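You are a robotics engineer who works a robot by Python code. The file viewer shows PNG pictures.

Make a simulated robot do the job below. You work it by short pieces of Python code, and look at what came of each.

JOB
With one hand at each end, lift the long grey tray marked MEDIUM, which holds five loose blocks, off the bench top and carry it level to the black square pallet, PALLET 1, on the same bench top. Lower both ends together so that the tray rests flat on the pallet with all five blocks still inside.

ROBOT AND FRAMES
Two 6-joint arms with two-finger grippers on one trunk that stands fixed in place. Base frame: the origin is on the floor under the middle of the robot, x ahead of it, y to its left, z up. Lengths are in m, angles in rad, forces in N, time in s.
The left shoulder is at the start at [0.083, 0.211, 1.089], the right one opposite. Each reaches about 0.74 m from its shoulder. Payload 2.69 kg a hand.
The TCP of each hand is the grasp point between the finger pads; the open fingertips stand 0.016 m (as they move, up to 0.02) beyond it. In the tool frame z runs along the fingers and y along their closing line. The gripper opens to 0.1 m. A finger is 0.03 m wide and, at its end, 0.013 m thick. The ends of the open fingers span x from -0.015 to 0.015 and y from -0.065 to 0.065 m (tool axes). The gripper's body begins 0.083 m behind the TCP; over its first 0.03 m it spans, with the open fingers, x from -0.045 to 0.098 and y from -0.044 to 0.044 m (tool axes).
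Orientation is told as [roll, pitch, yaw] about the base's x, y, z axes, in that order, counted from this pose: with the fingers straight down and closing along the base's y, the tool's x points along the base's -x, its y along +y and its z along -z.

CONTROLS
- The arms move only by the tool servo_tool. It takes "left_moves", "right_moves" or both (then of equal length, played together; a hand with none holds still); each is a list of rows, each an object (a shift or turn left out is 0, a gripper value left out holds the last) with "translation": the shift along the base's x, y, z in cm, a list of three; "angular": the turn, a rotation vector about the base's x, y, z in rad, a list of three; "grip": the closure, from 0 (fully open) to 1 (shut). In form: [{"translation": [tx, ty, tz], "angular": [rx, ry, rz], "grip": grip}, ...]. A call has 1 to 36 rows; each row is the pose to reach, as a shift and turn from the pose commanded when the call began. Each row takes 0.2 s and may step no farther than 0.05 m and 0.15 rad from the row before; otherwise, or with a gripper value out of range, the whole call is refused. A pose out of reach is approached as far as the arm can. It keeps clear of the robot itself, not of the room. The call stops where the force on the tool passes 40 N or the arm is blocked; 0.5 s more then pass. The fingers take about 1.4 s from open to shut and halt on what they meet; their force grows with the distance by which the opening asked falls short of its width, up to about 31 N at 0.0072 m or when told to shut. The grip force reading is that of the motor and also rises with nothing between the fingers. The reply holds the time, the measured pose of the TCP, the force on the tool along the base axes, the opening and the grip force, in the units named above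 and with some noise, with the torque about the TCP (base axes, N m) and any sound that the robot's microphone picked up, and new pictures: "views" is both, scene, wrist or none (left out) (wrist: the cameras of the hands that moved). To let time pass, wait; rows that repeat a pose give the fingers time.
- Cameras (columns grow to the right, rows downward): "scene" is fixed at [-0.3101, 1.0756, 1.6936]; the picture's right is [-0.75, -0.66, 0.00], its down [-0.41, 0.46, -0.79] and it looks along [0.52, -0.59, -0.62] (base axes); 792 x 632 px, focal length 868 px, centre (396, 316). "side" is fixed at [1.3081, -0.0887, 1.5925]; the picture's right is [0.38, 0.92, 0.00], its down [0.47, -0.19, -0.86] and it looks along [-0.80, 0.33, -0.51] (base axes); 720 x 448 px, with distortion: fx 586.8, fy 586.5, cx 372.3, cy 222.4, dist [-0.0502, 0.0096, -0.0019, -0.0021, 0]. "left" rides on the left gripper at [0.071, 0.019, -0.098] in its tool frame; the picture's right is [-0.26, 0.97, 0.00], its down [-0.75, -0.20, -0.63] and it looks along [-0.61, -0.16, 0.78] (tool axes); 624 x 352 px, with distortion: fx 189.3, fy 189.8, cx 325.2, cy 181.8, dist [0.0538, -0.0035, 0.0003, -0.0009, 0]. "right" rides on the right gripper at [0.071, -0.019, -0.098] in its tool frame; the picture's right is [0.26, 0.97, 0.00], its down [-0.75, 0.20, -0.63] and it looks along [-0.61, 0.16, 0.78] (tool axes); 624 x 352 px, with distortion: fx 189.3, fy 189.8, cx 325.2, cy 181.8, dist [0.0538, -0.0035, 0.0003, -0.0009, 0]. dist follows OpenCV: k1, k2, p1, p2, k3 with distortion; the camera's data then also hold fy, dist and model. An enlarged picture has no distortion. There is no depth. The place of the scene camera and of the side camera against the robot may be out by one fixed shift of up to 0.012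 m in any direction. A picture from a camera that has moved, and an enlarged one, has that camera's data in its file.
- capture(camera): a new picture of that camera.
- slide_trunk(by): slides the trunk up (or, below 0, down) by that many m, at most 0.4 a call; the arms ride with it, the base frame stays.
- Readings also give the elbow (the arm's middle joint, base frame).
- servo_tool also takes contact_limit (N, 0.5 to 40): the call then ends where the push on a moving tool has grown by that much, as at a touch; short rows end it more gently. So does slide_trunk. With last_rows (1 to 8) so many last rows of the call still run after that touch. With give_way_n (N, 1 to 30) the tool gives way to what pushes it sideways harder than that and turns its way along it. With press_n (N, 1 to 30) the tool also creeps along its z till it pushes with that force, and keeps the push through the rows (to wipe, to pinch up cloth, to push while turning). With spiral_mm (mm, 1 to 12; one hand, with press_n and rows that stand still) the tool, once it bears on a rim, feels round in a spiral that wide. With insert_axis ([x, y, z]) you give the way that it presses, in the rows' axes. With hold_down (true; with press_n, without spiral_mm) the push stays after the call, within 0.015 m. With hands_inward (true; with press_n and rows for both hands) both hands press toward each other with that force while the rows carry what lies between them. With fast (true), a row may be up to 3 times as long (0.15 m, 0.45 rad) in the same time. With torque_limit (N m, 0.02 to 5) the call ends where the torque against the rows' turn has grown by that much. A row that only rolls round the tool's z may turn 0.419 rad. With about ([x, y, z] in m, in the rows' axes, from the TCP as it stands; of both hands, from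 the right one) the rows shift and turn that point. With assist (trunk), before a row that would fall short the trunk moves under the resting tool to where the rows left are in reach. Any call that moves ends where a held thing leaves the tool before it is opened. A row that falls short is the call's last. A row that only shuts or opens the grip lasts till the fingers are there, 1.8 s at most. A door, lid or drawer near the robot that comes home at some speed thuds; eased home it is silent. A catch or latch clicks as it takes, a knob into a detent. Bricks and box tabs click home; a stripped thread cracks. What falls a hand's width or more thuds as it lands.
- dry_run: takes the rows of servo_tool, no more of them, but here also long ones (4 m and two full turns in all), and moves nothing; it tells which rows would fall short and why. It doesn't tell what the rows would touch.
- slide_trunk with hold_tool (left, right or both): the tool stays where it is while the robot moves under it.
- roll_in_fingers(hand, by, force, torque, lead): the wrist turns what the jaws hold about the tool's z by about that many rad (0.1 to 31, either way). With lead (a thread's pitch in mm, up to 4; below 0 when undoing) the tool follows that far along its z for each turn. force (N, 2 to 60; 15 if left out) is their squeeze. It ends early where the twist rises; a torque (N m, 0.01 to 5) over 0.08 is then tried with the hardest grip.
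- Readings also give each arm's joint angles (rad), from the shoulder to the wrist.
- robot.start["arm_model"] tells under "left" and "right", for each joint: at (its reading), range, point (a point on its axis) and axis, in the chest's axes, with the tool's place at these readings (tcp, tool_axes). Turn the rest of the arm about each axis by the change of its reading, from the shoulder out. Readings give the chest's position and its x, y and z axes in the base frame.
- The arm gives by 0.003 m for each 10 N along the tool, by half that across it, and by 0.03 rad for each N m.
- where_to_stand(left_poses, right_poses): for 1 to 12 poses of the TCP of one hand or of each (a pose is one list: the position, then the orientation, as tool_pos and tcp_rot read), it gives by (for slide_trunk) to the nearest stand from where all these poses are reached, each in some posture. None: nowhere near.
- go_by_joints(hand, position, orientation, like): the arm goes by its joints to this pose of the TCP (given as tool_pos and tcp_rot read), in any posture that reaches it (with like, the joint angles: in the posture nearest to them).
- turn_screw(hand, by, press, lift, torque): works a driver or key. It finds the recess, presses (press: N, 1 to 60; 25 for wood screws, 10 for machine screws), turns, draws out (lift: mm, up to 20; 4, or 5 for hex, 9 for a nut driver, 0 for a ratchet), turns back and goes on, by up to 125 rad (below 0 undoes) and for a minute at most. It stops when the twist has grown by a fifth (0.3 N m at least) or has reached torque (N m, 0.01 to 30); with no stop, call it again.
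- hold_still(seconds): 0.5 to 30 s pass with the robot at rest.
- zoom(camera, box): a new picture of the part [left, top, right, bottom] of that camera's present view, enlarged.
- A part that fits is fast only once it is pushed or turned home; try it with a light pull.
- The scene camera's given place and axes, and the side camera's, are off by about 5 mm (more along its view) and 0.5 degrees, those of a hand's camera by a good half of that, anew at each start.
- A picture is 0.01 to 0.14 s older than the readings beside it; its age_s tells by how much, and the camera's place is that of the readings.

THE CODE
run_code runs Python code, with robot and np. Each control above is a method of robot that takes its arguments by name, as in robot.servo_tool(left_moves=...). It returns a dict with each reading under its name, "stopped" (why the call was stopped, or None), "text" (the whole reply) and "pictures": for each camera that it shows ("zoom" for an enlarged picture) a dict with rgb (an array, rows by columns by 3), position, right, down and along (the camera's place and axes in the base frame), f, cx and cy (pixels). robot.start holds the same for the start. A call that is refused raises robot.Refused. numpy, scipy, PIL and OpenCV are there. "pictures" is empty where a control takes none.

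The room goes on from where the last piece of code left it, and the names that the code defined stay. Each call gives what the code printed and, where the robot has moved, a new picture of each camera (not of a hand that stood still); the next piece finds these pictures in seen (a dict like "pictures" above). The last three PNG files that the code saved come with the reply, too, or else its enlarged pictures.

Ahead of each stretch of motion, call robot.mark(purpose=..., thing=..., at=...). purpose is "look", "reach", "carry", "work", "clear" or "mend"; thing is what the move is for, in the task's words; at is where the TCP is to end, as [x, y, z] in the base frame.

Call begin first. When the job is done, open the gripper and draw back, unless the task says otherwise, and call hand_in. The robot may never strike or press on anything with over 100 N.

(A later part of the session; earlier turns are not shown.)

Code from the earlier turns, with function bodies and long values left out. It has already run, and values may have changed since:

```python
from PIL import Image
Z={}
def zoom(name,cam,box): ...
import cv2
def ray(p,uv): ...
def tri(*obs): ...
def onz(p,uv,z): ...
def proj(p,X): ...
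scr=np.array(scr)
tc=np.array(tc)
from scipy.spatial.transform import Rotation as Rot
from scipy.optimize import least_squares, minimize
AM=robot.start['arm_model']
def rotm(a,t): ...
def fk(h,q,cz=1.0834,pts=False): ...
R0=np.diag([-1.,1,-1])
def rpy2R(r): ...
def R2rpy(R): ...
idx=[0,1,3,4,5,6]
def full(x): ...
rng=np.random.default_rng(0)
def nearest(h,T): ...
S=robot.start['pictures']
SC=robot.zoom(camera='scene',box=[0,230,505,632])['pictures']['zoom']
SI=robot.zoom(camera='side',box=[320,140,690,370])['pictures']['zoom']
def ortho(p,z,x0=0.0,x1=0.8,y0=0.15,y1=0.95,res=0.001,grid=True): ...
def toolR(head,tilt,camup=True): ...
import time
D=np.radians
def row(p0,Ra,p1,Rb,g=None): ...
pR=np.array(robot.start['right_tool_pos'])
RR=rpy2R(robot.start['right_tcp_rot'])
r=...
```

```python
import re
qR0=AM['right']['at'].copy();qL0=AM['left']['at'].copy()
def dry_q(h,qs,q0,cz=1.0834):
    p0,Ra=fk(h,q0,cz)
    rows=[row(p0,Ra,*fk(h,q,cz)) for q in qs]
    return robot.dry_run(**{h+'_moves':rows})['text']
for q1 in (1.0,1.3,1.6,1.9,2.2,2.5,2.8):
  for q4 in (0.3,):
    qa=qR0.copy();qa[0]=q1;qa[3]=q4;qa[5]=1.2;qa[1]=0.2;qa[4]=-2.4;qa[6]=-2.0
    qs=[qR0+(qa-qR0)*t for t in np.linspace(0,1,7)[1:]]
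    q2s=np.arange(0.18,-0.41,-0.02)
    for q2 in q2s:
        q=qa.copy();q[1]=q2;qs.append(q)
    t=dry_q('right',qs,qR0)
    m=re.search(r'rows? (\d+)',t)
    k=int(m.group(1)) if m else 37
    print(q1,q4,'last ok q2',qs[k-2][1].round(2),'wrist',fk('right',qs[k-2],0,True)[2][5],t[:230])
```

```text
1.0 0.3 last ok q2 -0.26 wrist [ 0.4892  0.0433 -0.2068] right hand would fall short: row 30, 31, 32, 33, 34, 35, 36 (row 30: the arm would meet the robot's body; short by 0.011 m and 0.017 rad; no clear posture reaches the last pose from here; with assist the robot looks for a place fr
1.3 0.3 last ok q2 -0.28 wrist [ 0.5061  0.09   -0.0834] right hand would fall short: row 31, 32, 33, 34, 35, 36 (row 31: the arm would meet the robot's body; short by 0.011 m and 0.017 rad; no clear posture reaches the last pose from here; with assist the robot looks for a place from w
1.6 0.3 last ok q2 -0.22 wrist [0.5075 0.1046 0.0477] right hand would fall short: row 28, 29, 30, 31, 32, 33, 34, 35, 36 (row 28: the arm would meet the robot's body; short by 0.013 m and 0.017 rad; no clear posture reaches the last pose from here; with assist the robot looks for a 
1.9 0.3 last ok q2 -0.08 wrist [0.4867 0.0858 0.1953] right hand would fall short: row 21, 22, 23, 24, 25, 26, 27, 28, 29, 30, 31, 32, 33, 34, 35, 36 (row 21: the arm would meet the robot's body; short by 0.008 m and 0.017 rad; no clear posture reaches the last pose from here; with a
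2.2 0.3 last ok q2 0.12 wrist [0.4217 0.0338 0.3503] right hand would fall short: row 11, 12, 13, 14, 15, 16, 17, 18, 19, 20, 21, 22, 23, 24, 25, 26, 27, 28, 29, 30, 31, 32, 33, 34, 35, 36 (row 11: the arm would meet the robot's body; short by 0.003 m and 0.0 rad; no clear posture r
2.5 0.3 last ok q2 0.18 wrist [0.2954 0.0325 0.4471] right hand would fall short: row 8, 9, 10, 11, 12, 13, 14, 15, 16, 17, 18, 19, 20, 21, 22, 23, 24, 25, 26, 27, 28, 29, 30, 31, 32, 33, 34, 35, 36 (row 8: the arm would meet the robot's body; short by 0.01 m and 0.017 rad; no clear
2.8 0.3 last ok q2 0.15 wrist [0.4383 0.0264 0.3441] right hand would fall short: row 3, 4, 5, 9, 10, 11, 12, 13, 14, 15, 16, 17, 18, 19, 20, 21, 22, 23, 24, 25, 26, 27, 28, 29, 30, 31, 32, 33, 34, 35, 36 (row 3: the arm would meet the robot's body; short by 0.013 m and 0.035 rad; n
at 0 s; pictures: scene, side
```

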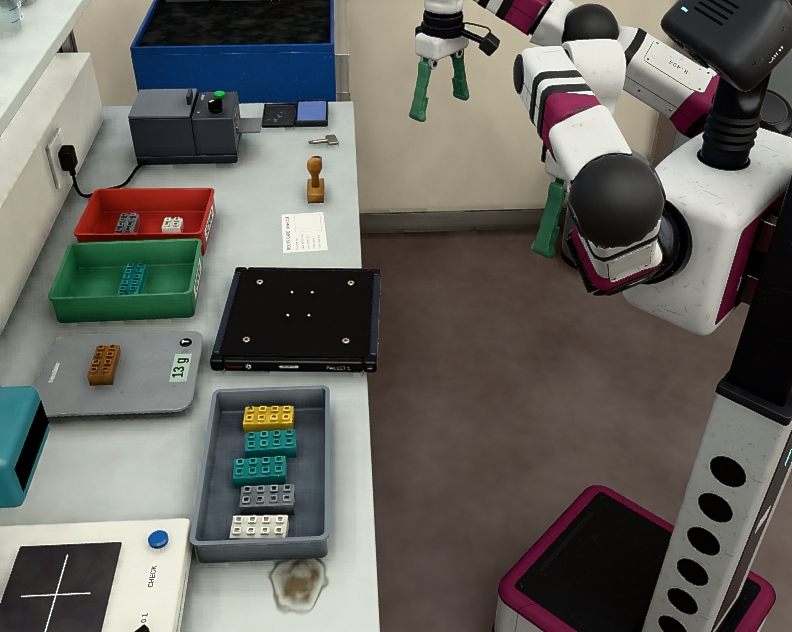

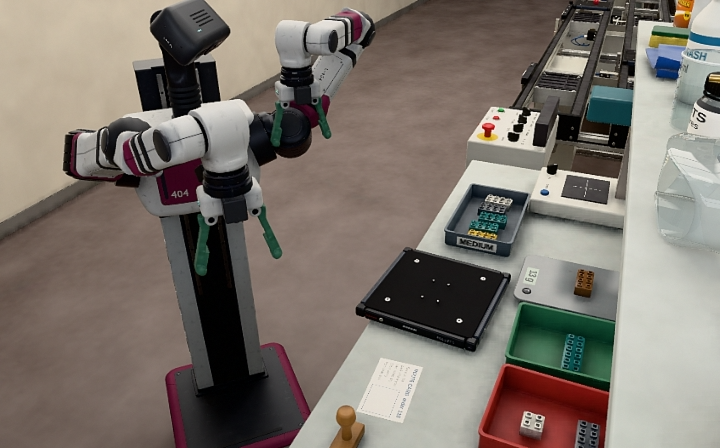

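```python
BND=[]
for q4 in (0.6,0.9,1.2,1.5,1.8):
  for q1 in (0.7,0.9,1.1,1.3,1.5,1.7,1.9):
    qa=qR0.copy();qa[0]=q1;qa[3]=q4;qa[5]=1.2;qa[1]=0.1;qa[4]=-2.4;qa[6]=-2.0
    qs=[qR0+(qa-qR0)*t for t in np.linspace(0,1,11)[1:]]
    for q2 in np.arange(0.08,-0.41,-0.02):
        q=qa.copy();q[1]=q2;qs.append(q)
    try:t=dry_q('right',qs,qR0)
    except robot.Refused as e: print(e);continue
    m=re.search(r'\(row (\d+)',t)
    k=int(m.group(1)) if m else len(qs)+1
    BND.append(qs[k-2])
    print(q1,q4,k,'last ok q2',qs[k-2][1].round(2),'wrist',fk('right',qs[k-2],0,True)[2][5],t[m.start():m.start()+50] if m else t)
```

```text
0.7 0.6 27 last ok q2 -0.22 wrist [ 0.4652 -0.0075 -0.2584] (row 27: the arm would meet the robot's body; shor
0.9 0.6 29 last ok q2 -0.26 wrist [ 0.4893  0.0337 -0.1775] (row 29: the arm would meet the robot's body; shor
1.1 0.6 29 last ok q2 -0.26 wrist [ 0.5039  0.059  -0.0959] (row 29: the arm would meet the robot's body; shor
1.3 0.6 30 last ok q2 -0.28 wrist [ 0.4957  0.0922 -0.0138] (row 30: the arm would meet the robot's body; shor
1.5 0.6 28 last ok q2 -0.24 wrist [0.4872 0.102  0.0695] (row 28: the arm would meet the robot's body; shor
1.7 0.6 25 last ok q2 -0.18 wrist [0.4669 0.1036 0.1548] (row 25: the arm would meet the robot's body; shor
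1.9 0.6 20 last ok q2 -0.08 wrist [0.4372 0.0882 0.2453] (row 20: the arm would meet the robot's body; shor
0.7 0.9 27 last ok q2 -0.22 wrist [ 0.4747 -0.0121 -0.1888] (row 27: the arm would meet the robot's body; shor
0.9 0.9 29 last ok q2 -0.26 wrist [ 0.4865  0.0274 -0.1074] (row 29: the arm would meet the robot's body; shor
1.1 0.9 29 last ok q2 -0.26 wrist [ 0.4882  0.0521 -0.0276] (row 29: the arm would meet the robot's body; shor
1.3 0.9 30 last ok q2 -0.28 wrist [0.4683 0.0832 0.0504] (row 30: the arm would meet the robot's body; shor
1.5 0.9 28 last ok q2 -0.24 wrist [0.4476 0.0927 0.1269] (row 28: the arm would meet the robot's body; shor
1.7 0.9 25 last ok q2 -0.18 wrist [0.4163 0.0942 0.2028] (row 25: the arm would meet the robot's body; shor
1.9 0.9 20 last ok q2 -0.08 wrist [0.377  0.0797 0.2809] (row 20: the arm would meet the robot's body; shor
0.7 1.2 27 last ok q2 -0.22 wrist [ 0.4643 -0.0234 -0.1201] (row 27: the arm would meet the robot's body; shor
0.9 1.2 29 last ok q2 -0.26 wrist [ 0.4649  0.0128 -0.042 ] (row 29: the arm would meet the robot's body; shor
1.1 1.2 29 last ok q2 -0.26 wrist [0.4555 0.0359 0.0327] (row 29: the arm would meet the robot's body; shor
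1.3 1.2 30 last ok q2 -0.28 wrist [0.4264 0.0637 0.1036] (row 30: the arm would meet the robot's body; shor
1.5 1.2 28 last ok q2 -0.24 wrist [0.3962 0.0726 0.1708] (row 28: the arm would meet the robot's body; shor
1.7 1.2 25 last ok q2 -0.18 wrist [0.3571 0.0738 0.235 ] (row 25: the arm would meet the robot's body; shor
1.9 1.2 20 last ok q2 -0.08 wrist [0.3116 0.0609 0.2989] (row 20: the arm would meet the robot's body; shor
0.7 1.5 27 last ok q2 -0.22 wrist [ 0.4349 -0.0404 -0.0584] (row 27: the arm would meet the robot's body; shor
0.9 1.5 29 last ok q2 -0.26 wrist [ 0.4265 -0.0088  0.0129] (row 29: the arm would meet the robot's body; shor
1.1 1.5 29 last ok q2 -0.26 wrist [0.4087 0.0118 0.0794] (row 29: the arm would meet the robot's body; shor
1.3 1.5 30 last ok q2 -0.28 wrist [0.3737 0.0355 0.1409] (row 30: the arm would meet the robot's body; shor
1.5 1.5 28 last ok q2 -0.24 wrist [0.3378 0.0434 0.197 ] (row 28: the arm would meet the robot's body; shor
1.7 1.5 25 last ok q2 -0.18 wrist [0.2945 0.0445 0.2485] (row 25: the arm would meet the robot's body; shor
1.9 1.5 20 last ok q2 -0.08 wrist [0.2467 0.0336 0.2977] (row 20: the arm would meet the robot's body; shor
0.7 1.8 28 last ok q2 -0.24 wrist [ 0.3871 -0.0576 -0.0081] (row 28: the arm would meet the robot's body; shor
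0.9 1.8 29 last ok q2 -0.26 wrist [ 0.3746 -0.0354  0.0524] (row 29: the arm would meet the robot's body; shor
1.1 1.8 30 last ok q2 -0.28 wrist [ 0.3492 -0.0145  0.1089] (row 30: the arm would meet the robot's body; shor
1.3 1.8 30 last ok q2 -0.28 wrist [0.3151 0.001  0.159 ] (row 30: the arm would meet the robot's body; shor
1.5 1.8 28 last ok q2 -0.24 wrist [0.2774 0.0077 0.2032] (row 28: the arm would meet the robot's body; shor
1.7 1.8 25 last ok q2 -0.18 wrist [0.2341 0.0087 0.242 ] (row 25: the arm would meet the robot's body; shor
1.9 1.8 20 last ok q2 -0.08 wrist [0.1881 0.0002 0.2773] (row 20: the arm would meet the robot's body; shor
at 0 s; pictures: scene, side
```

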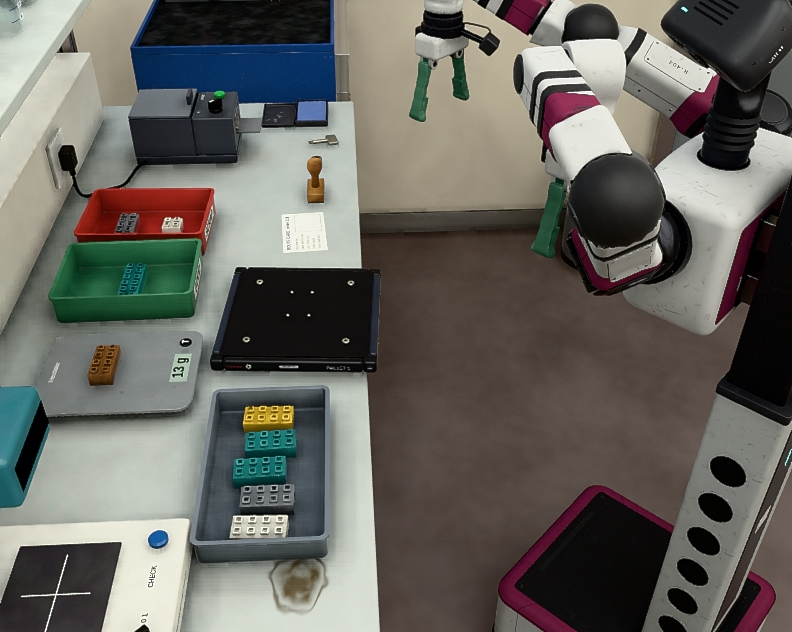

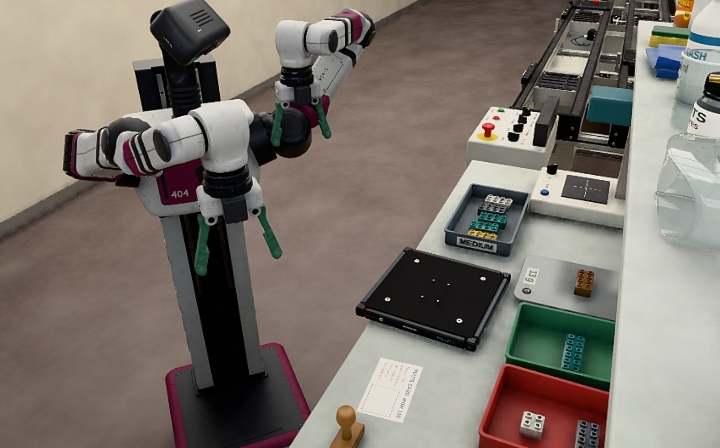

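```python
zoom('g1','side',[180,160,300,285]);zoom('g2','scene',[395,0,510,130]);zoom('g3','right',[130,100,480,352])
```

```text
g1 (450, 720, 3) {'position': array([ 1.3081, -0.0887,  1.5925]), 'right': array([0.3822, 0.9241, 0.    ]), 'down': array([ 0.4667, -0.193 , -0.8631]), 'along': array([-0.7976,  0.3298, -0.5051]), 'f': 2102.6, 'cx': 835.3, 'cy': 224.0, 'age_s': 0.046}
g2 (632, 792, 3) {'position': array([-0.3101,  1.0756,  1.6936]), 'right': array([-0.7494, -0.6621,  0.    ]), 'down': array([-0.4087,  0.4627, -0.7867]), 'along': array([ 0.5208, -0.5896, -0.6173]), 'f': 4220.8, 'cx': 121.3, 'cy': 1536.2, 'age_s': 0.033}
g3 (350, 624, 3) {'position': array([ 0.4635, -0.0163,  1.1873]), 'right': array([-0.2583,  0.9661,  0.0001]), 'down': array([0.7497, 0.2003, 0.6307]), 'along': array([ 0.6093,  0.163 , -0.776 ]), 'f': 271.6, 'cx': 337.3, 'cy': 115.9, 'age_s': 0.046}
at 0 s; pictures: g1.png, g2.png, g3.png
```

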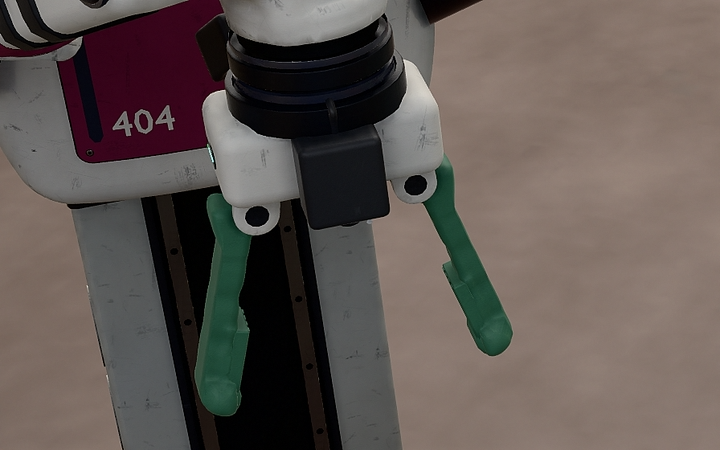

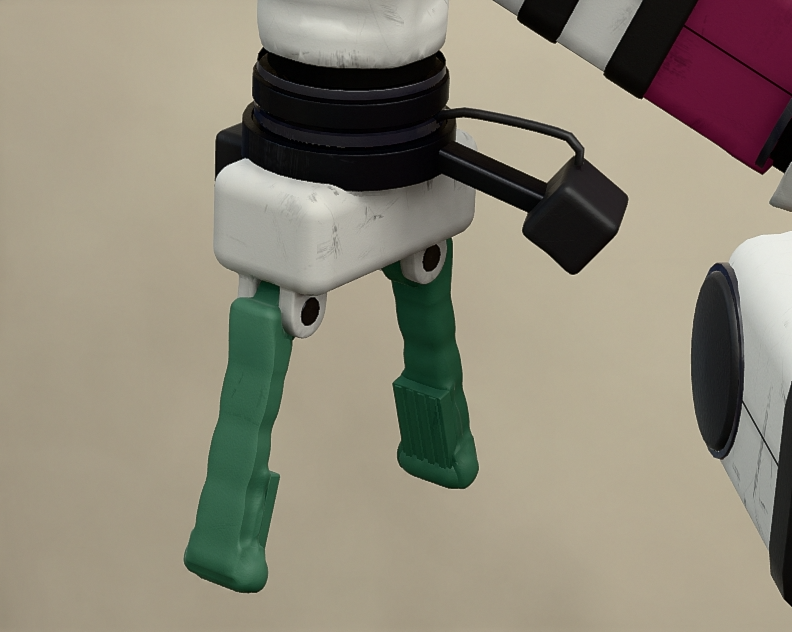

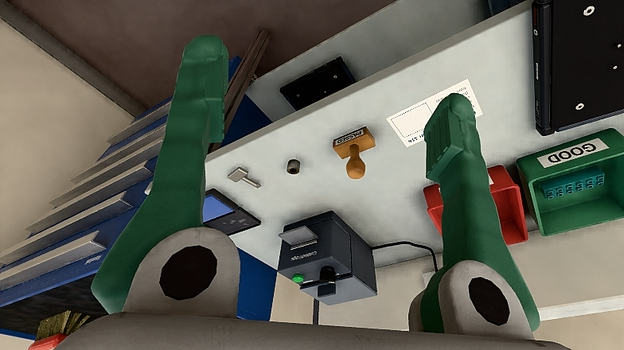

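```python
zoom('c1','scene',[180,510,260,574]);zoom('c2','side',[436,215,500,255]);zoom('c3','side',[485,178,565,262])
```

```text
c1 (632, 792, 3) {'position': array([-0.3101,  1.0756,  1.6936]), 'right': array([-0.7494, -0.6621,  0.    ]), 'down': array([-0.4087,  0.4627, -0.7867]), 'along': array([ 0.5208, -0.5896, -0.6173]), 'f': 8573.5, 'cx': 2134.0, 'cy': -1915.8, 'age_s': 0.033}
c2 (450, 720, 3) {'position': array([ 1.3081, -0.0887,  1.5925]), 'right': array([0.3822, 0.9241, 0.    ]), 'down': array([ 0.4667, -0.193 , -0.8631]), 'along': array([-0.7976,  0.3298, -0.5051]), 'f': 6559.0, 'cx': -713.4, 'cy': 83.1, 'age_s': 0.046}
c3 (450, 720, 3) {'position': array([ 1.3081, -0.0887,  1.5925]), 'right': array([0.3822, 0.9241, 0.    ]), 'down': array([ 0.4667, -0.193 , -0.8631]), 'along': array([-0.7976,  0.3298, -0.5051]), 'f': 3119.0, 'cx': -456.8, 'cy': 237.0, 'age_s': 0.046}
at 0 s; pictures: c1.png, c2.png, c3.png
```

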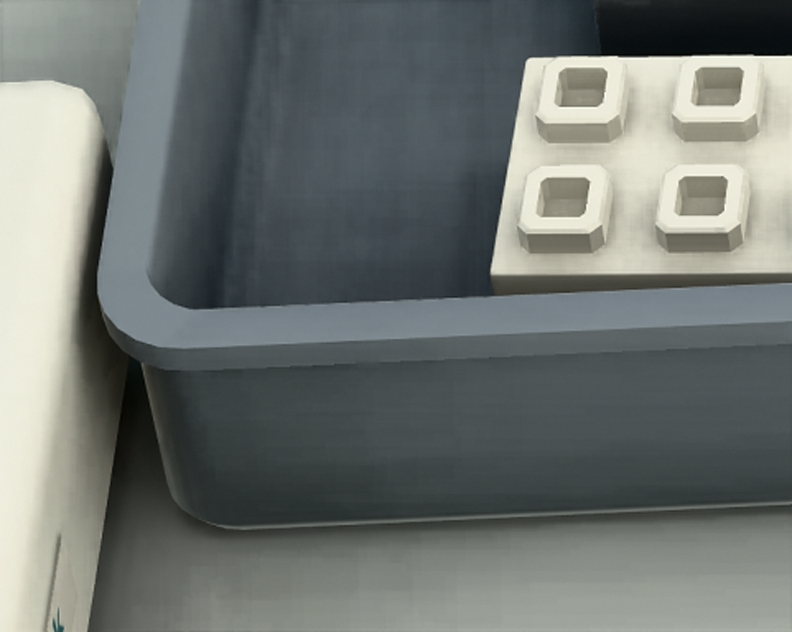

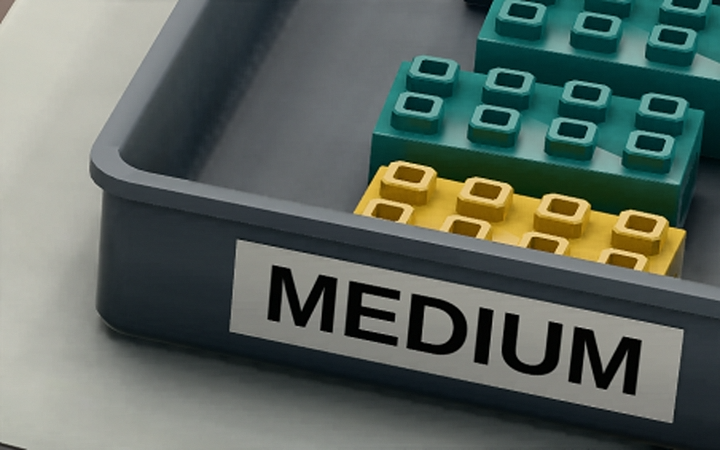

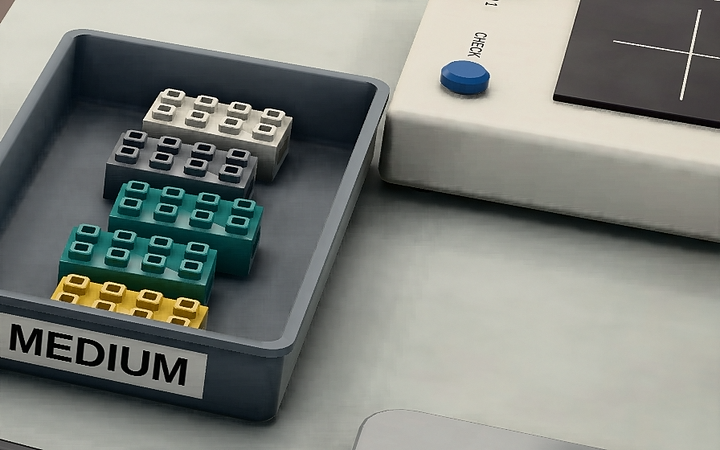

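```python
print('tip -y',tri((Z['g1'],(221,407)),(Z['g2'],(438,476)))[0]-pR)
print('tip +y',tri((Z['g1'],(492,345)),(Z['g2'],(225,579)))[0]-pR)
def onplane(p,uv,P0,n):
    o,d=ray(p,uv);n=np.array(n,float);return o+d*((np.array(P0)-o)@n)/(d@n)
print('pivot -y',tri((Z['g3'],(187,273)),(Z['g2'],(431,258)))[0]-pR,'pivot +y',tri((Z['g3'],(490,301)),(Z['g2'],(310,311)))[0]-pR)
for uv,x in [((393,384),0.0115),((441,400),-0.0115),((401,451),0.0115),((448,468),-0.0115)]:
    print('pad',onplane(Z['g2'],uv,pR+[x,0,0],[1,0,0])-pR)
for uv,x in [((256,217),0.018),((415,185),0.018),((444,268),0.0115),((470,334),0.0115)]:
    print('side',onplane(Z['g1'],uv,pR+[x,0,0],[1,0,0])-pR)
zoom('g4','right',[195,110,275,230]);zoom('g5','scene',[435,50,485,110]);zoom('g6','left',[190,150,290,300])
```

```text
tip -y [-0.0042 -0.0519 -0.0175]
tip +y [-0.005   0.0657 -0.0155]
pivot -y [-0.0087 -0.0325  0.0714] pivot +y [-0.0108  0.0352  0.0726]
pad [ 0.0115 -0.0412  0.0136]
pad [-0.0115 -0.0387  0.0151]
pad [ 0.0115 -0.0474 -0.0131]
pad [-0.0115 -0.0447 -0.0118]
side [ 0.018  -0.0289  0.0846]
side [0.018  0.0349 0.0854]
side [0.0115 0.0441 0.04  ]
side [0.0115 0.0521 0.0048]
g4 (350, 624, 3) {'position': array([ 0.4635, -0.0163,  1.1873]), 'right': array([-0.2583,  0.9661,  0.0001]), 'down': array([0.7497, 0.2003, 0.6307]), 'along': array([ 0.6093,  0.163 , -0.776 ]), 'f': 559.3, 'cx': 572.8, 'cy': 209.3, 'age_s': 0.046}
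g5 (632, 792, 3) {'position': array([-0.3101,  1.0756,  1.6936]), 'right': array([-0.7494, -0.6621,  0.    ]), 'down': array([-0.4087,  0.4627, -0.7867]), 'along': array([ 0.5208, -0.5896, -0.6173]), 'f': 9145.1, 'cx': -278.1, 'cy': 2801.9, 'age_s': 0.033}
g6 (350, 624, 3) {'position': array([0.0732, 0.2395, 1.2027]), 'right': array([ 0.2564,  0.9666, -0.0005]), 'down': array([ 0.7504, -0.1987,  0.6303]), 'along': array([ 0.6092, -0.162 , -0.7763]), 'f': 450.9, 'cx': 509.4, 'cy': 75.3, 'age_s': 0.039}
at 0 s; pictures: g4.png, g5.png, g6.png
```

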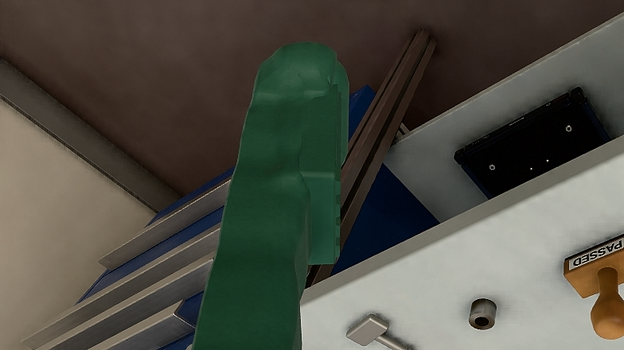

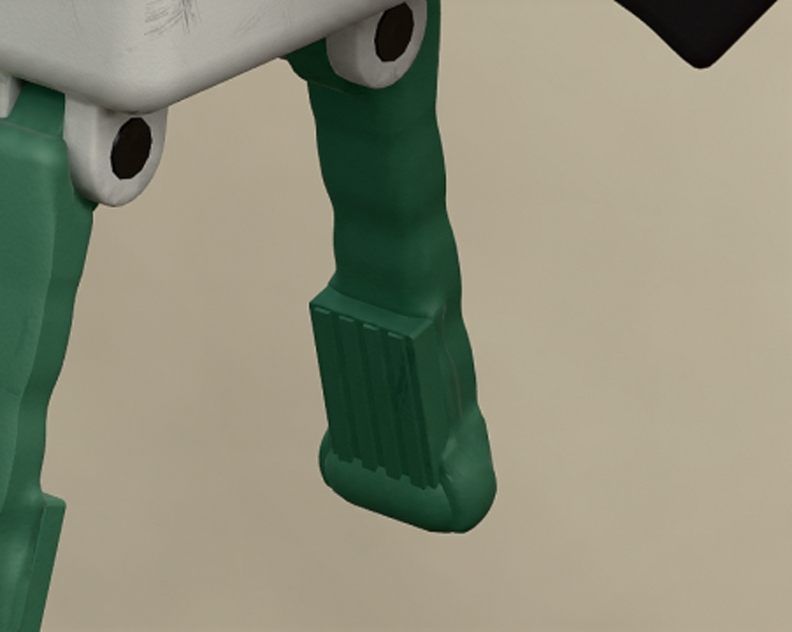

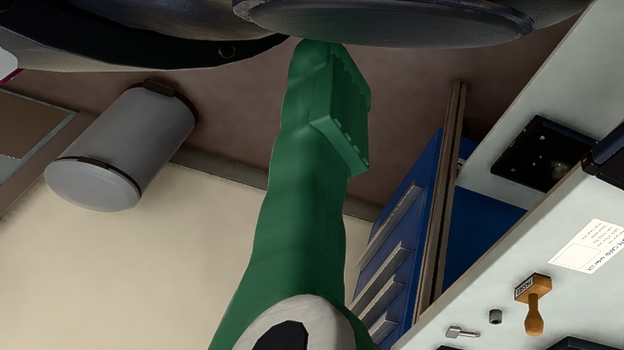

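```python
zoom('r_pal','right',[455,50,624,200]);zoom('l_tray','left',[480,70,624,190]);zoom('l_pal','left',[350,160,500,260])
```

```text
r_pal (350, 624, 3) {'position': array([ 0.4635, -0.0163,  1.1873]), 'right': array([-0.2583,  0.9661,  0.0001]), 'down': array([0.7497, 0.2003, 0.6307]), 'along': array([ 0.6093,  0.163 , -0.776 ]), 'f': 460.8, 'cx': -129.1, 'cy': 306.9, 'age_s': 0.046}
l_tray (350, 624, 3) {'position': array([0.0732, 0.2395, 1.2027]), 'right': array([ 0.2564,  0.9666, -0.0005]), 'down': array([ 0.7504, -0.1987,  0.6303]), 'along': array([ 0.6092, -0.162 , -0.7763]), 'f': 578.6, 'cx': -321.6, 'cy': 326.0, 'age_s': 0.039}
l_pal (350, 624, 3) {'position': array([0.0732, 0.2395, 1.2027]), 'right': array([ 0.2564,  0.9666, -0.0005]), 'down': array([ 0.7504, -0.1987,  0.6303]), 'along': array([ 0.6092, -0.162 , -0.7763]), 'f': 669.8, 'cx': -29.5, 'cy': 76.7, 'age_s': 0.039}
at 0 s; pictures: r_pal.png, l_tray.png, l_pal.png
```

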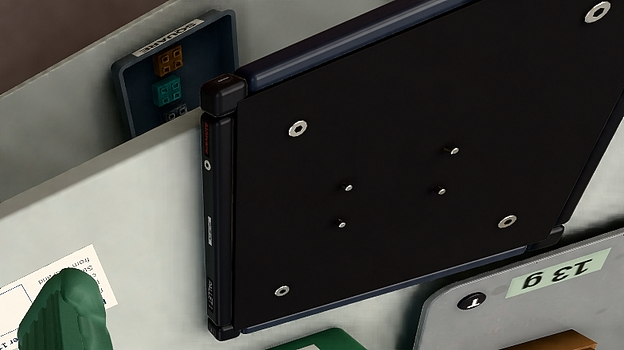

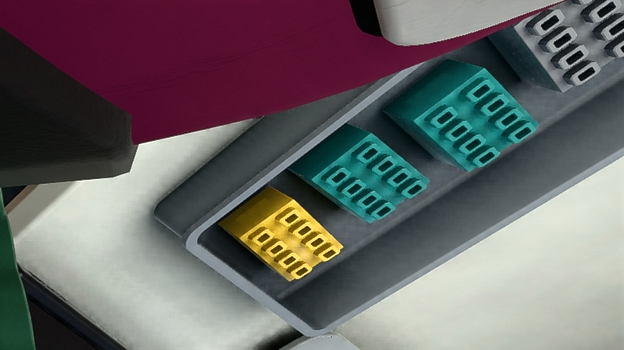

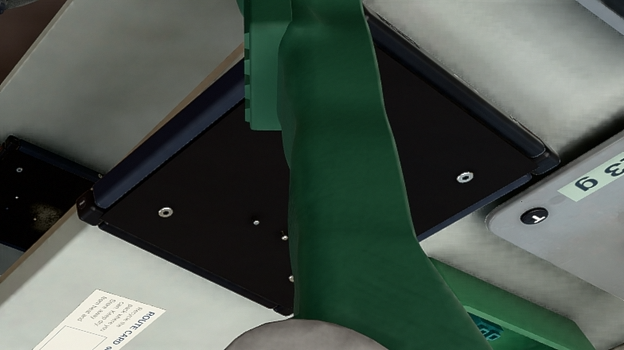

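```python
zoom('si_lh','side',[240,0,400,160]);zoom('sc_lh','scene',[490,20,720,310]);zoom('si_body','side',[40,0,330,230])
```

```text
si_lh (450, 720, 3) {'position': array([ 1.3081, -0.0887,  1.5925]), 'right': array([0.3822, 0.9241, 0.    ]), 'down': array([ 0.4667, -0.193 , -0.8631]), 'along': array([-0.7976,  0.3298, -0.5051]), 'f': 1635.4, 'cx': 506.2, 'cy': 624.0, 'age_s': 0.046}
sc_lh (632, 792, 3) {'position': array([-0.3101,  1.0756,  1.6936]), 'right': array([-0.7494, -0.6621,  0.    ]), 'down': array([-0.4087,  0.4627, -0.7867]), 'along': array([ 0.5208, -0.5896, -0.6173]), 'f': 1892.1, 'cx': -59.5, 'cy': 645.1, 'age_s': 0.033}
si_body (450, 720, 3) {'position': array([ 1.3081, -0.0887,  1.5925]), 'right': array([0.3822, 0.9241, 0.    ]), 'down': array([ 0.4667, -0.193 , -0.8631]), 'along': array([-0.7976,  0.3298, -0.5051]), 'f': 1127.7, 'cx': 725.1, 'cy': 434.3, 'age_s': 0.046}
at 0 s; pictures: si_lh.png, sc_lh.png, si_body.png
```

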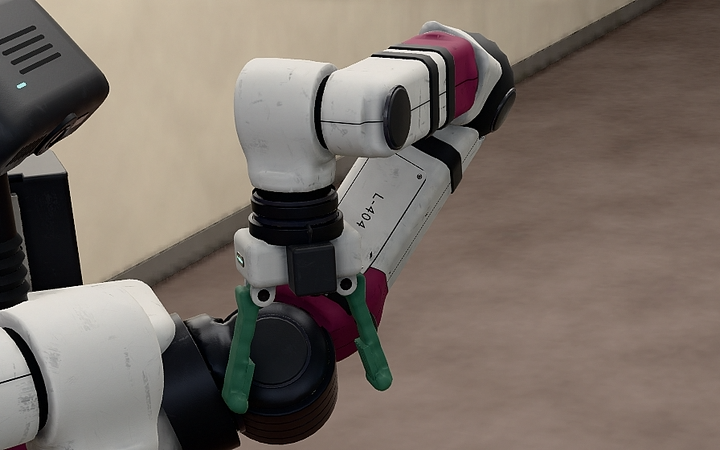

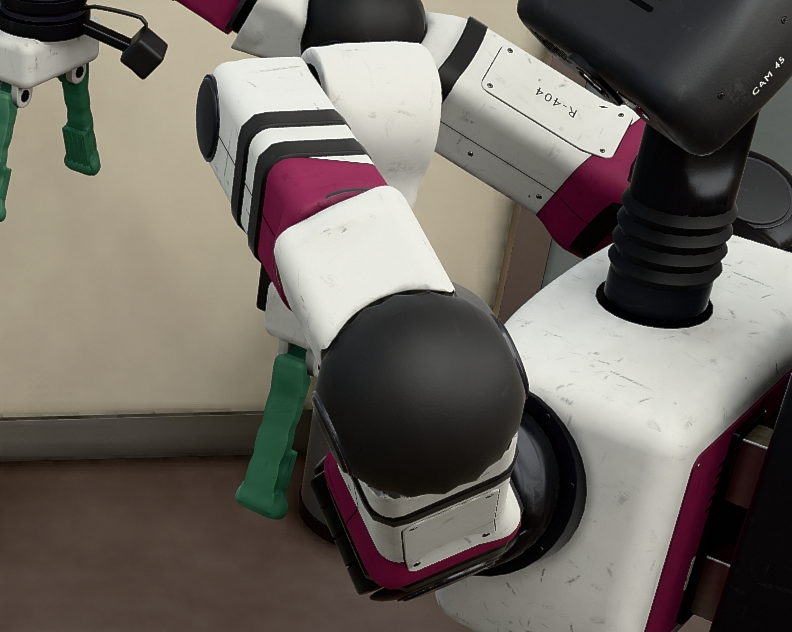

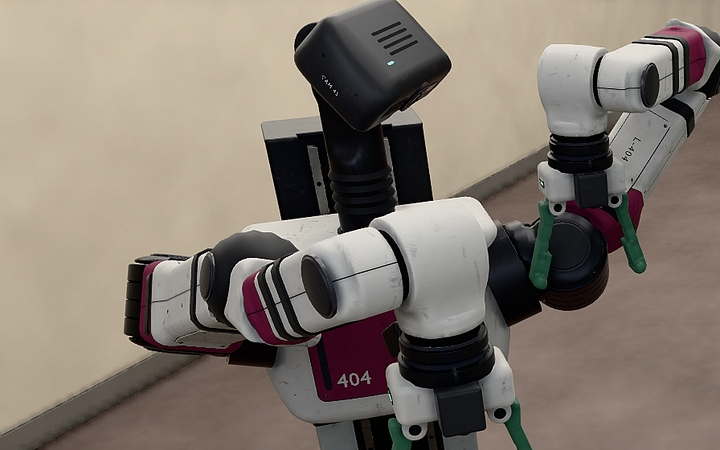

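```python
for k in S: Z['S_'+k]=S[k]
def camof(n):
    p=Z[n]
    if 'cam' in p: return p['cam']
    for k in S:
        if np.allclose(p['position'],S[k]['position'],atol=2e-3): p['cam']=k;return k
OBS={}
def ob(pid,**kw): OBS.setdefault(pid,[]).extend(kw.items())
ob('s0',sc_pal=(262,188),si_pal=(448,301),r_pal=(281.5,290.5))
ob('s1',sc_pal=(565,191),si_pal=(181,220),r_pal=(297.5,128.5),l_pal=(166,212))
ob('s2',sc_pal=(217,380),si_pal=(537,144),r_pal=(507,221.5),l_pal=(464.5,177))
ob('s3',sc_pal=(547,384),si_pal=(290,77),r_pal=(597,12))
ob('p0',sc_pins=(301,184),si_pins=(344,293),r_pal=(342,225))
ob('p1',sc_pins=(448,186),si_pins=(245,264),r_pal=(348.5,188),l_pal=(256,222.5))
ob('p2',sc_pins=(271,349),si_pins=(413,187),r_pal=(442.5,191.5))
ob('p3',sc_pins=(423,351),si_pins=(316,160),r_pal=(455,151))
ob('y0',sc_t1=(286,276),si_t=(384,306),l_tray=(327,253));ob('y1',sc_t1=(480,271),si_t=(276,283),l_tray=(291,218))
ob('y2',sc_t1=(293,231),l_tray=(300,271));ob('y3',sc_t1=(485,227),l_tray=(263,237))
ob('t0',sc_t1=(237,508),si_t=(434,222),l_tray=(485,158));ob('t1',sc_t1=(442,494),si_t=(325,204),l_tray=(443,118))
ob('t2',sc_t1=(234,562),si_t=(443,205),l_tray=(522,131));ob('t3',sc_t1=(441,548),si_t=(335,187),l_tray=(481,91))
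ob('w0',sc_t2=(290,287),si_t=(464,130));ob('w1',sc_t2=(495,284),si_t=(360,109));ob('w2',sc_t2=(282,342),si_t=(473,114));ob('w3',sc_t2=(490,340),si_t=(371,94))
pL=np.array(robot.start['left_tool_pos']);RL=rpy2R(robot.start['left_tcp_rot'])
PIV=[('g1',(256,217),pR,RR,-1,-1),('g1',(415,185),pR,RR,-1,1),('g2',(431,258),pR,RR,1,-1),('g2',(310,311),pR,RR,1,1),('g3',(187,273),pR,RR,1,-1),('g3',(490,301),pR,RR,1,1),
('si_lh',(263,296),pL,RL,-1,-1),('si_lh',(347,284),pL,RL,-1,1),('S_left',(223,303),pL,RL,1,-1),('S_left',(427,282),pL,RL,1,1)]
CAMS=['scene','side','left','right'];CAL={c:np.zeros(6) for c in CAMS}
def fix(p,cam=None,cal=None):
    c=(cal or CAL)[cam or p['cam']];A=np.stack([p['right'],p['down'],p['along']],1)
    B=A@Rot.from_rotvec(c[3:]).as_matrix();q=dict(p);q['position']=p['position']+A@c[:3];q['right'],q['down'],q['along']=B.T;return q
for n in Z: camof(n)
GROUPS=[['s0','s1','s2','s3'],['p0','p1','p2','p3'],['y0','y1','y2','y3','t0','t1','t2','t3','w0','w1','w2','w3']]
def BA():
    global CAL,PT,pv
    ids=list(OBS);x0=np.r_[np.zeros(24),0.012,0.032,-0.075,np.concatenate([tri(*[(Z[n],uv) for n,uv in OBS[i]])[0] for i in ids])]
    names={n for i in ids for n,_ in OBS[i]}|{p[0] for p in PIV}
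    def res(x):
        cal={c:x[6*i:6*i+6] for i,c in enumerate(CAMS)};F={n:fix(Z[n],cal=cal) for n in names};P=dict(zip(ids,x[27:].reshape(-1,3)));r=[]
        for c in CAMS:
            s=np.r_[.007,.007,.009,[.007]*3] if c in('scene','side') else np.r_[.0025,.0025,.003,[.005]*3]
            r+=list(cal[c]/s)
        for i in ids:
            for n,uv in OBS[i]: r+=list((proj(F[n],P[i])[0]-uv)/1.0)
        for n,uv,p,R,sx,sy in PIV: r+=list((proj(F[n],p+R@(x[24:27]*[sx,sy,1]))[0]-uv)/(2.5 if Z[n]['cam'] in('scene','side') else 8))
        for g in GROUPS:
            z=np.array([P[i][2] for i in g]);r+=list((z-z.mean())/0.0002)
        return np.array(r)
    s=least_squares(res,x0,x_scale=0.005)
    CAL={c:s.x[6*i:6*i+6] for i,c in enumerate(CAMS)};PT=dict(zip(ids,s.x[27:].reshape(-1,3)));pv=s.x[24:27]
    sd=np.sqrt(np.diag(np.linalg.inv(s.jac.T@s.jac)))
    print('rms',np.sqrt(np.mean(s.fun**2)),'max',abs(s.fun).max(),CAL,'piv',pv,'sd',sd[27:30],sd[-3:])
BA()
for k,v in PT.items():print(k,v)
SC['cam']='scene';SI['cam']='side'
F=lambda n:fix(Z[n])
for a,b in [((283,253),(423,368)),((328,250),(381,358)),((324,212),(357,411)),((281,214),(403,423))]:
    print('paper',tri((F('S_scene'),a),(F('S_side'),b)))
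for a,b in [((243,62),(457,331)),((586,50),(155,271)),((176,524),(540,106)),((583,507),(274,62))]:
    print('tray',tri((F('sc_tray'),a),(F('si_tray'),b)))
```

```text
rms 0.48105076406780334 max 2.3559696512594996 {'scene': array([ 0.0041,  0.0009, -0.0057,  0.0038, -0.0001, -0.0049]), 'side': array([-0.003 ,  0.0026,  0.0019, -0.0058, -0.001 ,  0.0052]), 'left': array([-0.001 ,  0.0014, -0.0011, -0.0009, -0.0007, -0.0004]), 'right': array([ 0.0008, -0.001 ,  0.0012,  0.0009,  0.0038,  0.0035])} piv [ 0.012   0.0321 -0.075 ] sd [0.0015 0.0016 0.0024] [0.002  0.0026 0.0025]
s0 [0.5971 0.3731 0.8836]
s1 [0.4866 0.2775 0.8836]
s2 [0.5016 0.4833 0.8836]
s3 [0.3912 0.3878 0.8836]
p0 [0.534  0.3616 0.888 ]
p1 [0.5098 0.3406 0.888 ]
p2 [0.4955 0.4062 0.8881]
p3 [0.4712 0.3851 0.8881]
y0 [0.3713 0.5895 0.8869]
y1 [0.3365 0.5565 0.887 ]
y2 [0.3822 0.5779 0.8869]
y3 [0.3471 0.5448 0.887 ]
t0 [0.3204 0.6484 0.887 ]
t1 [0.2877 0.613  0.887 ]
t2 [0.3082 0.66   0.8869]
t3 [0.2756 0.6247 0.8869]
w0 [0.2524 0.7084 0.8869]
w1 [0.2169 0.6755 0.887 ]
w2 [0.2414 0.7203 0.887 ]
w3 [0.2057 0.6875 0.887 ]
paper (array([0.658 , 0.2692, 0.8596]), [0.0001, 0.0001])
paper (array([0.6069, 0.2116, 0.8599]), [0.0006, 0.0006])
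paper (array([0.7019, 0.1286, 0.8606]), [0.0014, 0.0014])
paper (array([0.7539, 0.1862, 0.8617]), [0.0, 0.0])
tray (array([0.4344, 0.5954, 0.8999]), [0.0004, 0.0004])
tray (array([0.3267, 0.4879, 0.8993]), [0.001, 0.001])
tray (array([0.2556, 0.7718, 0.8995]), [0.0004, 0.0004])
tray (array([0.1488, 0.6647, 0.8985]), [0.0003, 0.0003])
at 0 s; pictures: none, as the robot has not moved
```

```python
ZB=0.860;ZR=0.8995
def e2(a): return np.array([np.cos(a),np.sin(a),0.])
C0=np.array([0.2914,0.630,0]);TH0=D(135.3)
def tf(P,C=C0,th=TH0):
    d=np.array(P)-C;return np.array([d@e2(th-np.pi/2),d@e2(th),P[2]])
for nm,n,uv in [('near outer','sc_t1',(200,124)),('near outer','sc_t1',(640,108)),('near inner','sc_t1',(400,131)),('right outer','sc_t1',(85,200)),('right outer','sc_t2',(56,340)),('right inner','sc_t2',(79,345)),('left outer','sc_t1',(712,200)),('left outer','sc_t2',(740,330)),('left inner','sc_t2',(714,330)),('far inner','c1',(400,301)),('far outer','c1',(400,337)),('far inner','sc_t2',(660,370)),('far outer','si_t',(330,35)),('far outer','si_t',(550,74)),('near inner','c2',(300,199)),('near outer','c2',(300,214))]:
    print(nm,n,tf(onz(F(n),uv,ZR)))
for nm,n,uv in [('far bottom','c1',(400,522)),('near bottom','si_t',(300,393)),('near bottom','c2',(300,382)),('left bottom','l_tray',(210,159)),('right bottom','si_t',(510,330))]:
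    print(nm,n,tf(onz(F(n),uv,ZB)))
for k in ['w0','w1','w2','w3','y0','y2','y3','t0','t3']:print(k,tf(PT[k]))
E=[onz(F(n),uv,ZB) for n,uv in [('sc_tray',(704,30)),('sc_tray',(718,300)),('sc_tray',(734,620)),('sc_pal',(595,10)),('sc_pal',(601,135)),('sc_pal',(619,510)),('si_tray',(248,2)),('si_tray',(30,350)),('si_pal',(25,446)),('si_pal',(108,306))]]
for e in E:print(e,(e[0]+e[1])/2**.5)
PC=np.mean([PT['s%d'%i] for i in range(4)],0);PIN=np.mean([PT['p%d'%i] for i in range(4)],0)
d=PT['s0']-PT['s1']+PT['s2']-PT['s3'];PA=np.arctan2(d[1],d[0]);print(PC,PIN,np.degrees(PA))
def rect(C,th,L,W,z): return np.array([np.r_[(C+a*L/2*e2(th)+b*W/2*e2(th-np.pi/2))[:2],z] for a,b in [(1,1),(-1,1),(-1,-1),(1,-1)]])
def draw(p,polys,name):
    im=p['rgb'].copy()
    for P in polys: cv2.polylines(im,[np.round(proj(p,P)*16).astype(np.int32)],True,(255,0,0),1,cv2.LINE_AA,4)
    Image.fromarray(im).save(name+'.png')
TL,TW=0.254,0.155
draw(F('sc_pal'),[rect(PC,PA,.24,.24,.8795),rect(PC,PA,.24,.24,ZB)],'d1');draw(F('si_pal'),[rect(PC,PA,.24,.24,.8795),rect(PC,PA,.24,.24,ZB)],'d2')
draw(F('sc_tray'),[rect(C0,TH0,TL,TW,ZR),rect(C0,TH0,TL-.01,TW-.01,ZB)],'d3')
print('button',tri((F('sc_tray'),(74,505)),(F('c3'),(465,70))),'dev corner',tri((F('sc_tray'),(165,452)),(F('c3'),(388,131))),onz(F('c3'),(380,180),ZB))
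```

```text
near outer sc_t1 [ 0.051  -0.1288  0.8995]
near outer sc_t1 [-0.061  -0.1281  0.8995]
near inner sc_t1 [-0.     -0.1231  0.8995]
right outer sc_t1 [ 0.0774 -0.1024  0.8995]
right outer sc_t2 [0.0783 0.1053 0.8995]
right inner sc_t2 [0.0728 0.107  0.8995]
left outer sc_t1 [-0.0793 -0.093   0.8995]
left outer sc_t2 [-0.0781  0.112   0.8995]
left inner sc_t2 [-0.0721  0.1116  0.8995]
far inner c1 [0.044  0.1222 0.8995]
far outer c1 [0.0435 0.1272 0.8995]
far inner sc_t2 [-0.0599  0.1222  0.8995]
far outer si_t [-0.0469  0.1307  0.8995]
far outer si_t [0.059  0.1288 0.8995]
near inner c2 [-0.0346 -0.1202  0.8995]
near outer c2 [-0.0331 -0.1258  0.8995]
far bottom c1 [0.0486 0.1229 0.86  ]
near bottom si_t [ 0.0023 -0.1236  0.86  ]
near bottom c2 [-0.0302 -0.1254  0.86  ]
left bottom l_tray [-0.0731 -0.0833  0.86  ]
right bottom si_t [ 0.0755 -0.0412  0.86  ]
w0 [0.0283 0.0829 0.8869]
w1 [-0.0201  0.085   0.887 ]
w2 [0.029 0.099 0.887]
w3 [-0.0194  0.1014  0.887 ]
y0 [ 0.0274 -0.0853  0.8869]
y2 [ 0.0269 -0.1012  0.8869]
y3 [-0.0214 -0.0995  0.887 ]
t0 [ 0.0335 -0.0077  0.887 ]
t3 [-0.0149  0.0075  0.8869]
[0.3261 0.4105 0.86  ] 0.5209141510425714
[0.2052 0.531  0.86  ] 0.5205642559558329
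[0.092 0.644 0.86 ] 0.5204589973266215
[0.6147 0.1223 0.86  ] 0.5211112557514415
[0.5304 0.2067 0.86  ] 0.5211498713497482
[0.3289 0.4083 0.86  ] 0.5212421420209541
[0.0042 0.7352 0.86  ] 0.5227763281963048
[0.3146 0.4265 0.86  ] 0.524039873243802
[0.5869 0.153  0.86  ] 0.5231915234771082
[0.5092 0.2269 0.86  ] 0.5204927947583714
[0.4941 0.3804 0.8836] [0.5026 0.3734 0.8881] 40.87603508621287
button (array([0.2801, 0.7964, 0.9133]), [0.0, 0.0]) dev corner (array([0.2883, 0.7512, 0.8948]), [0.0006, 0.0006]) [0.2756 0.7607 0.86  ]
at 0 s; pictures: d1.png, d2.png, d3.png
```

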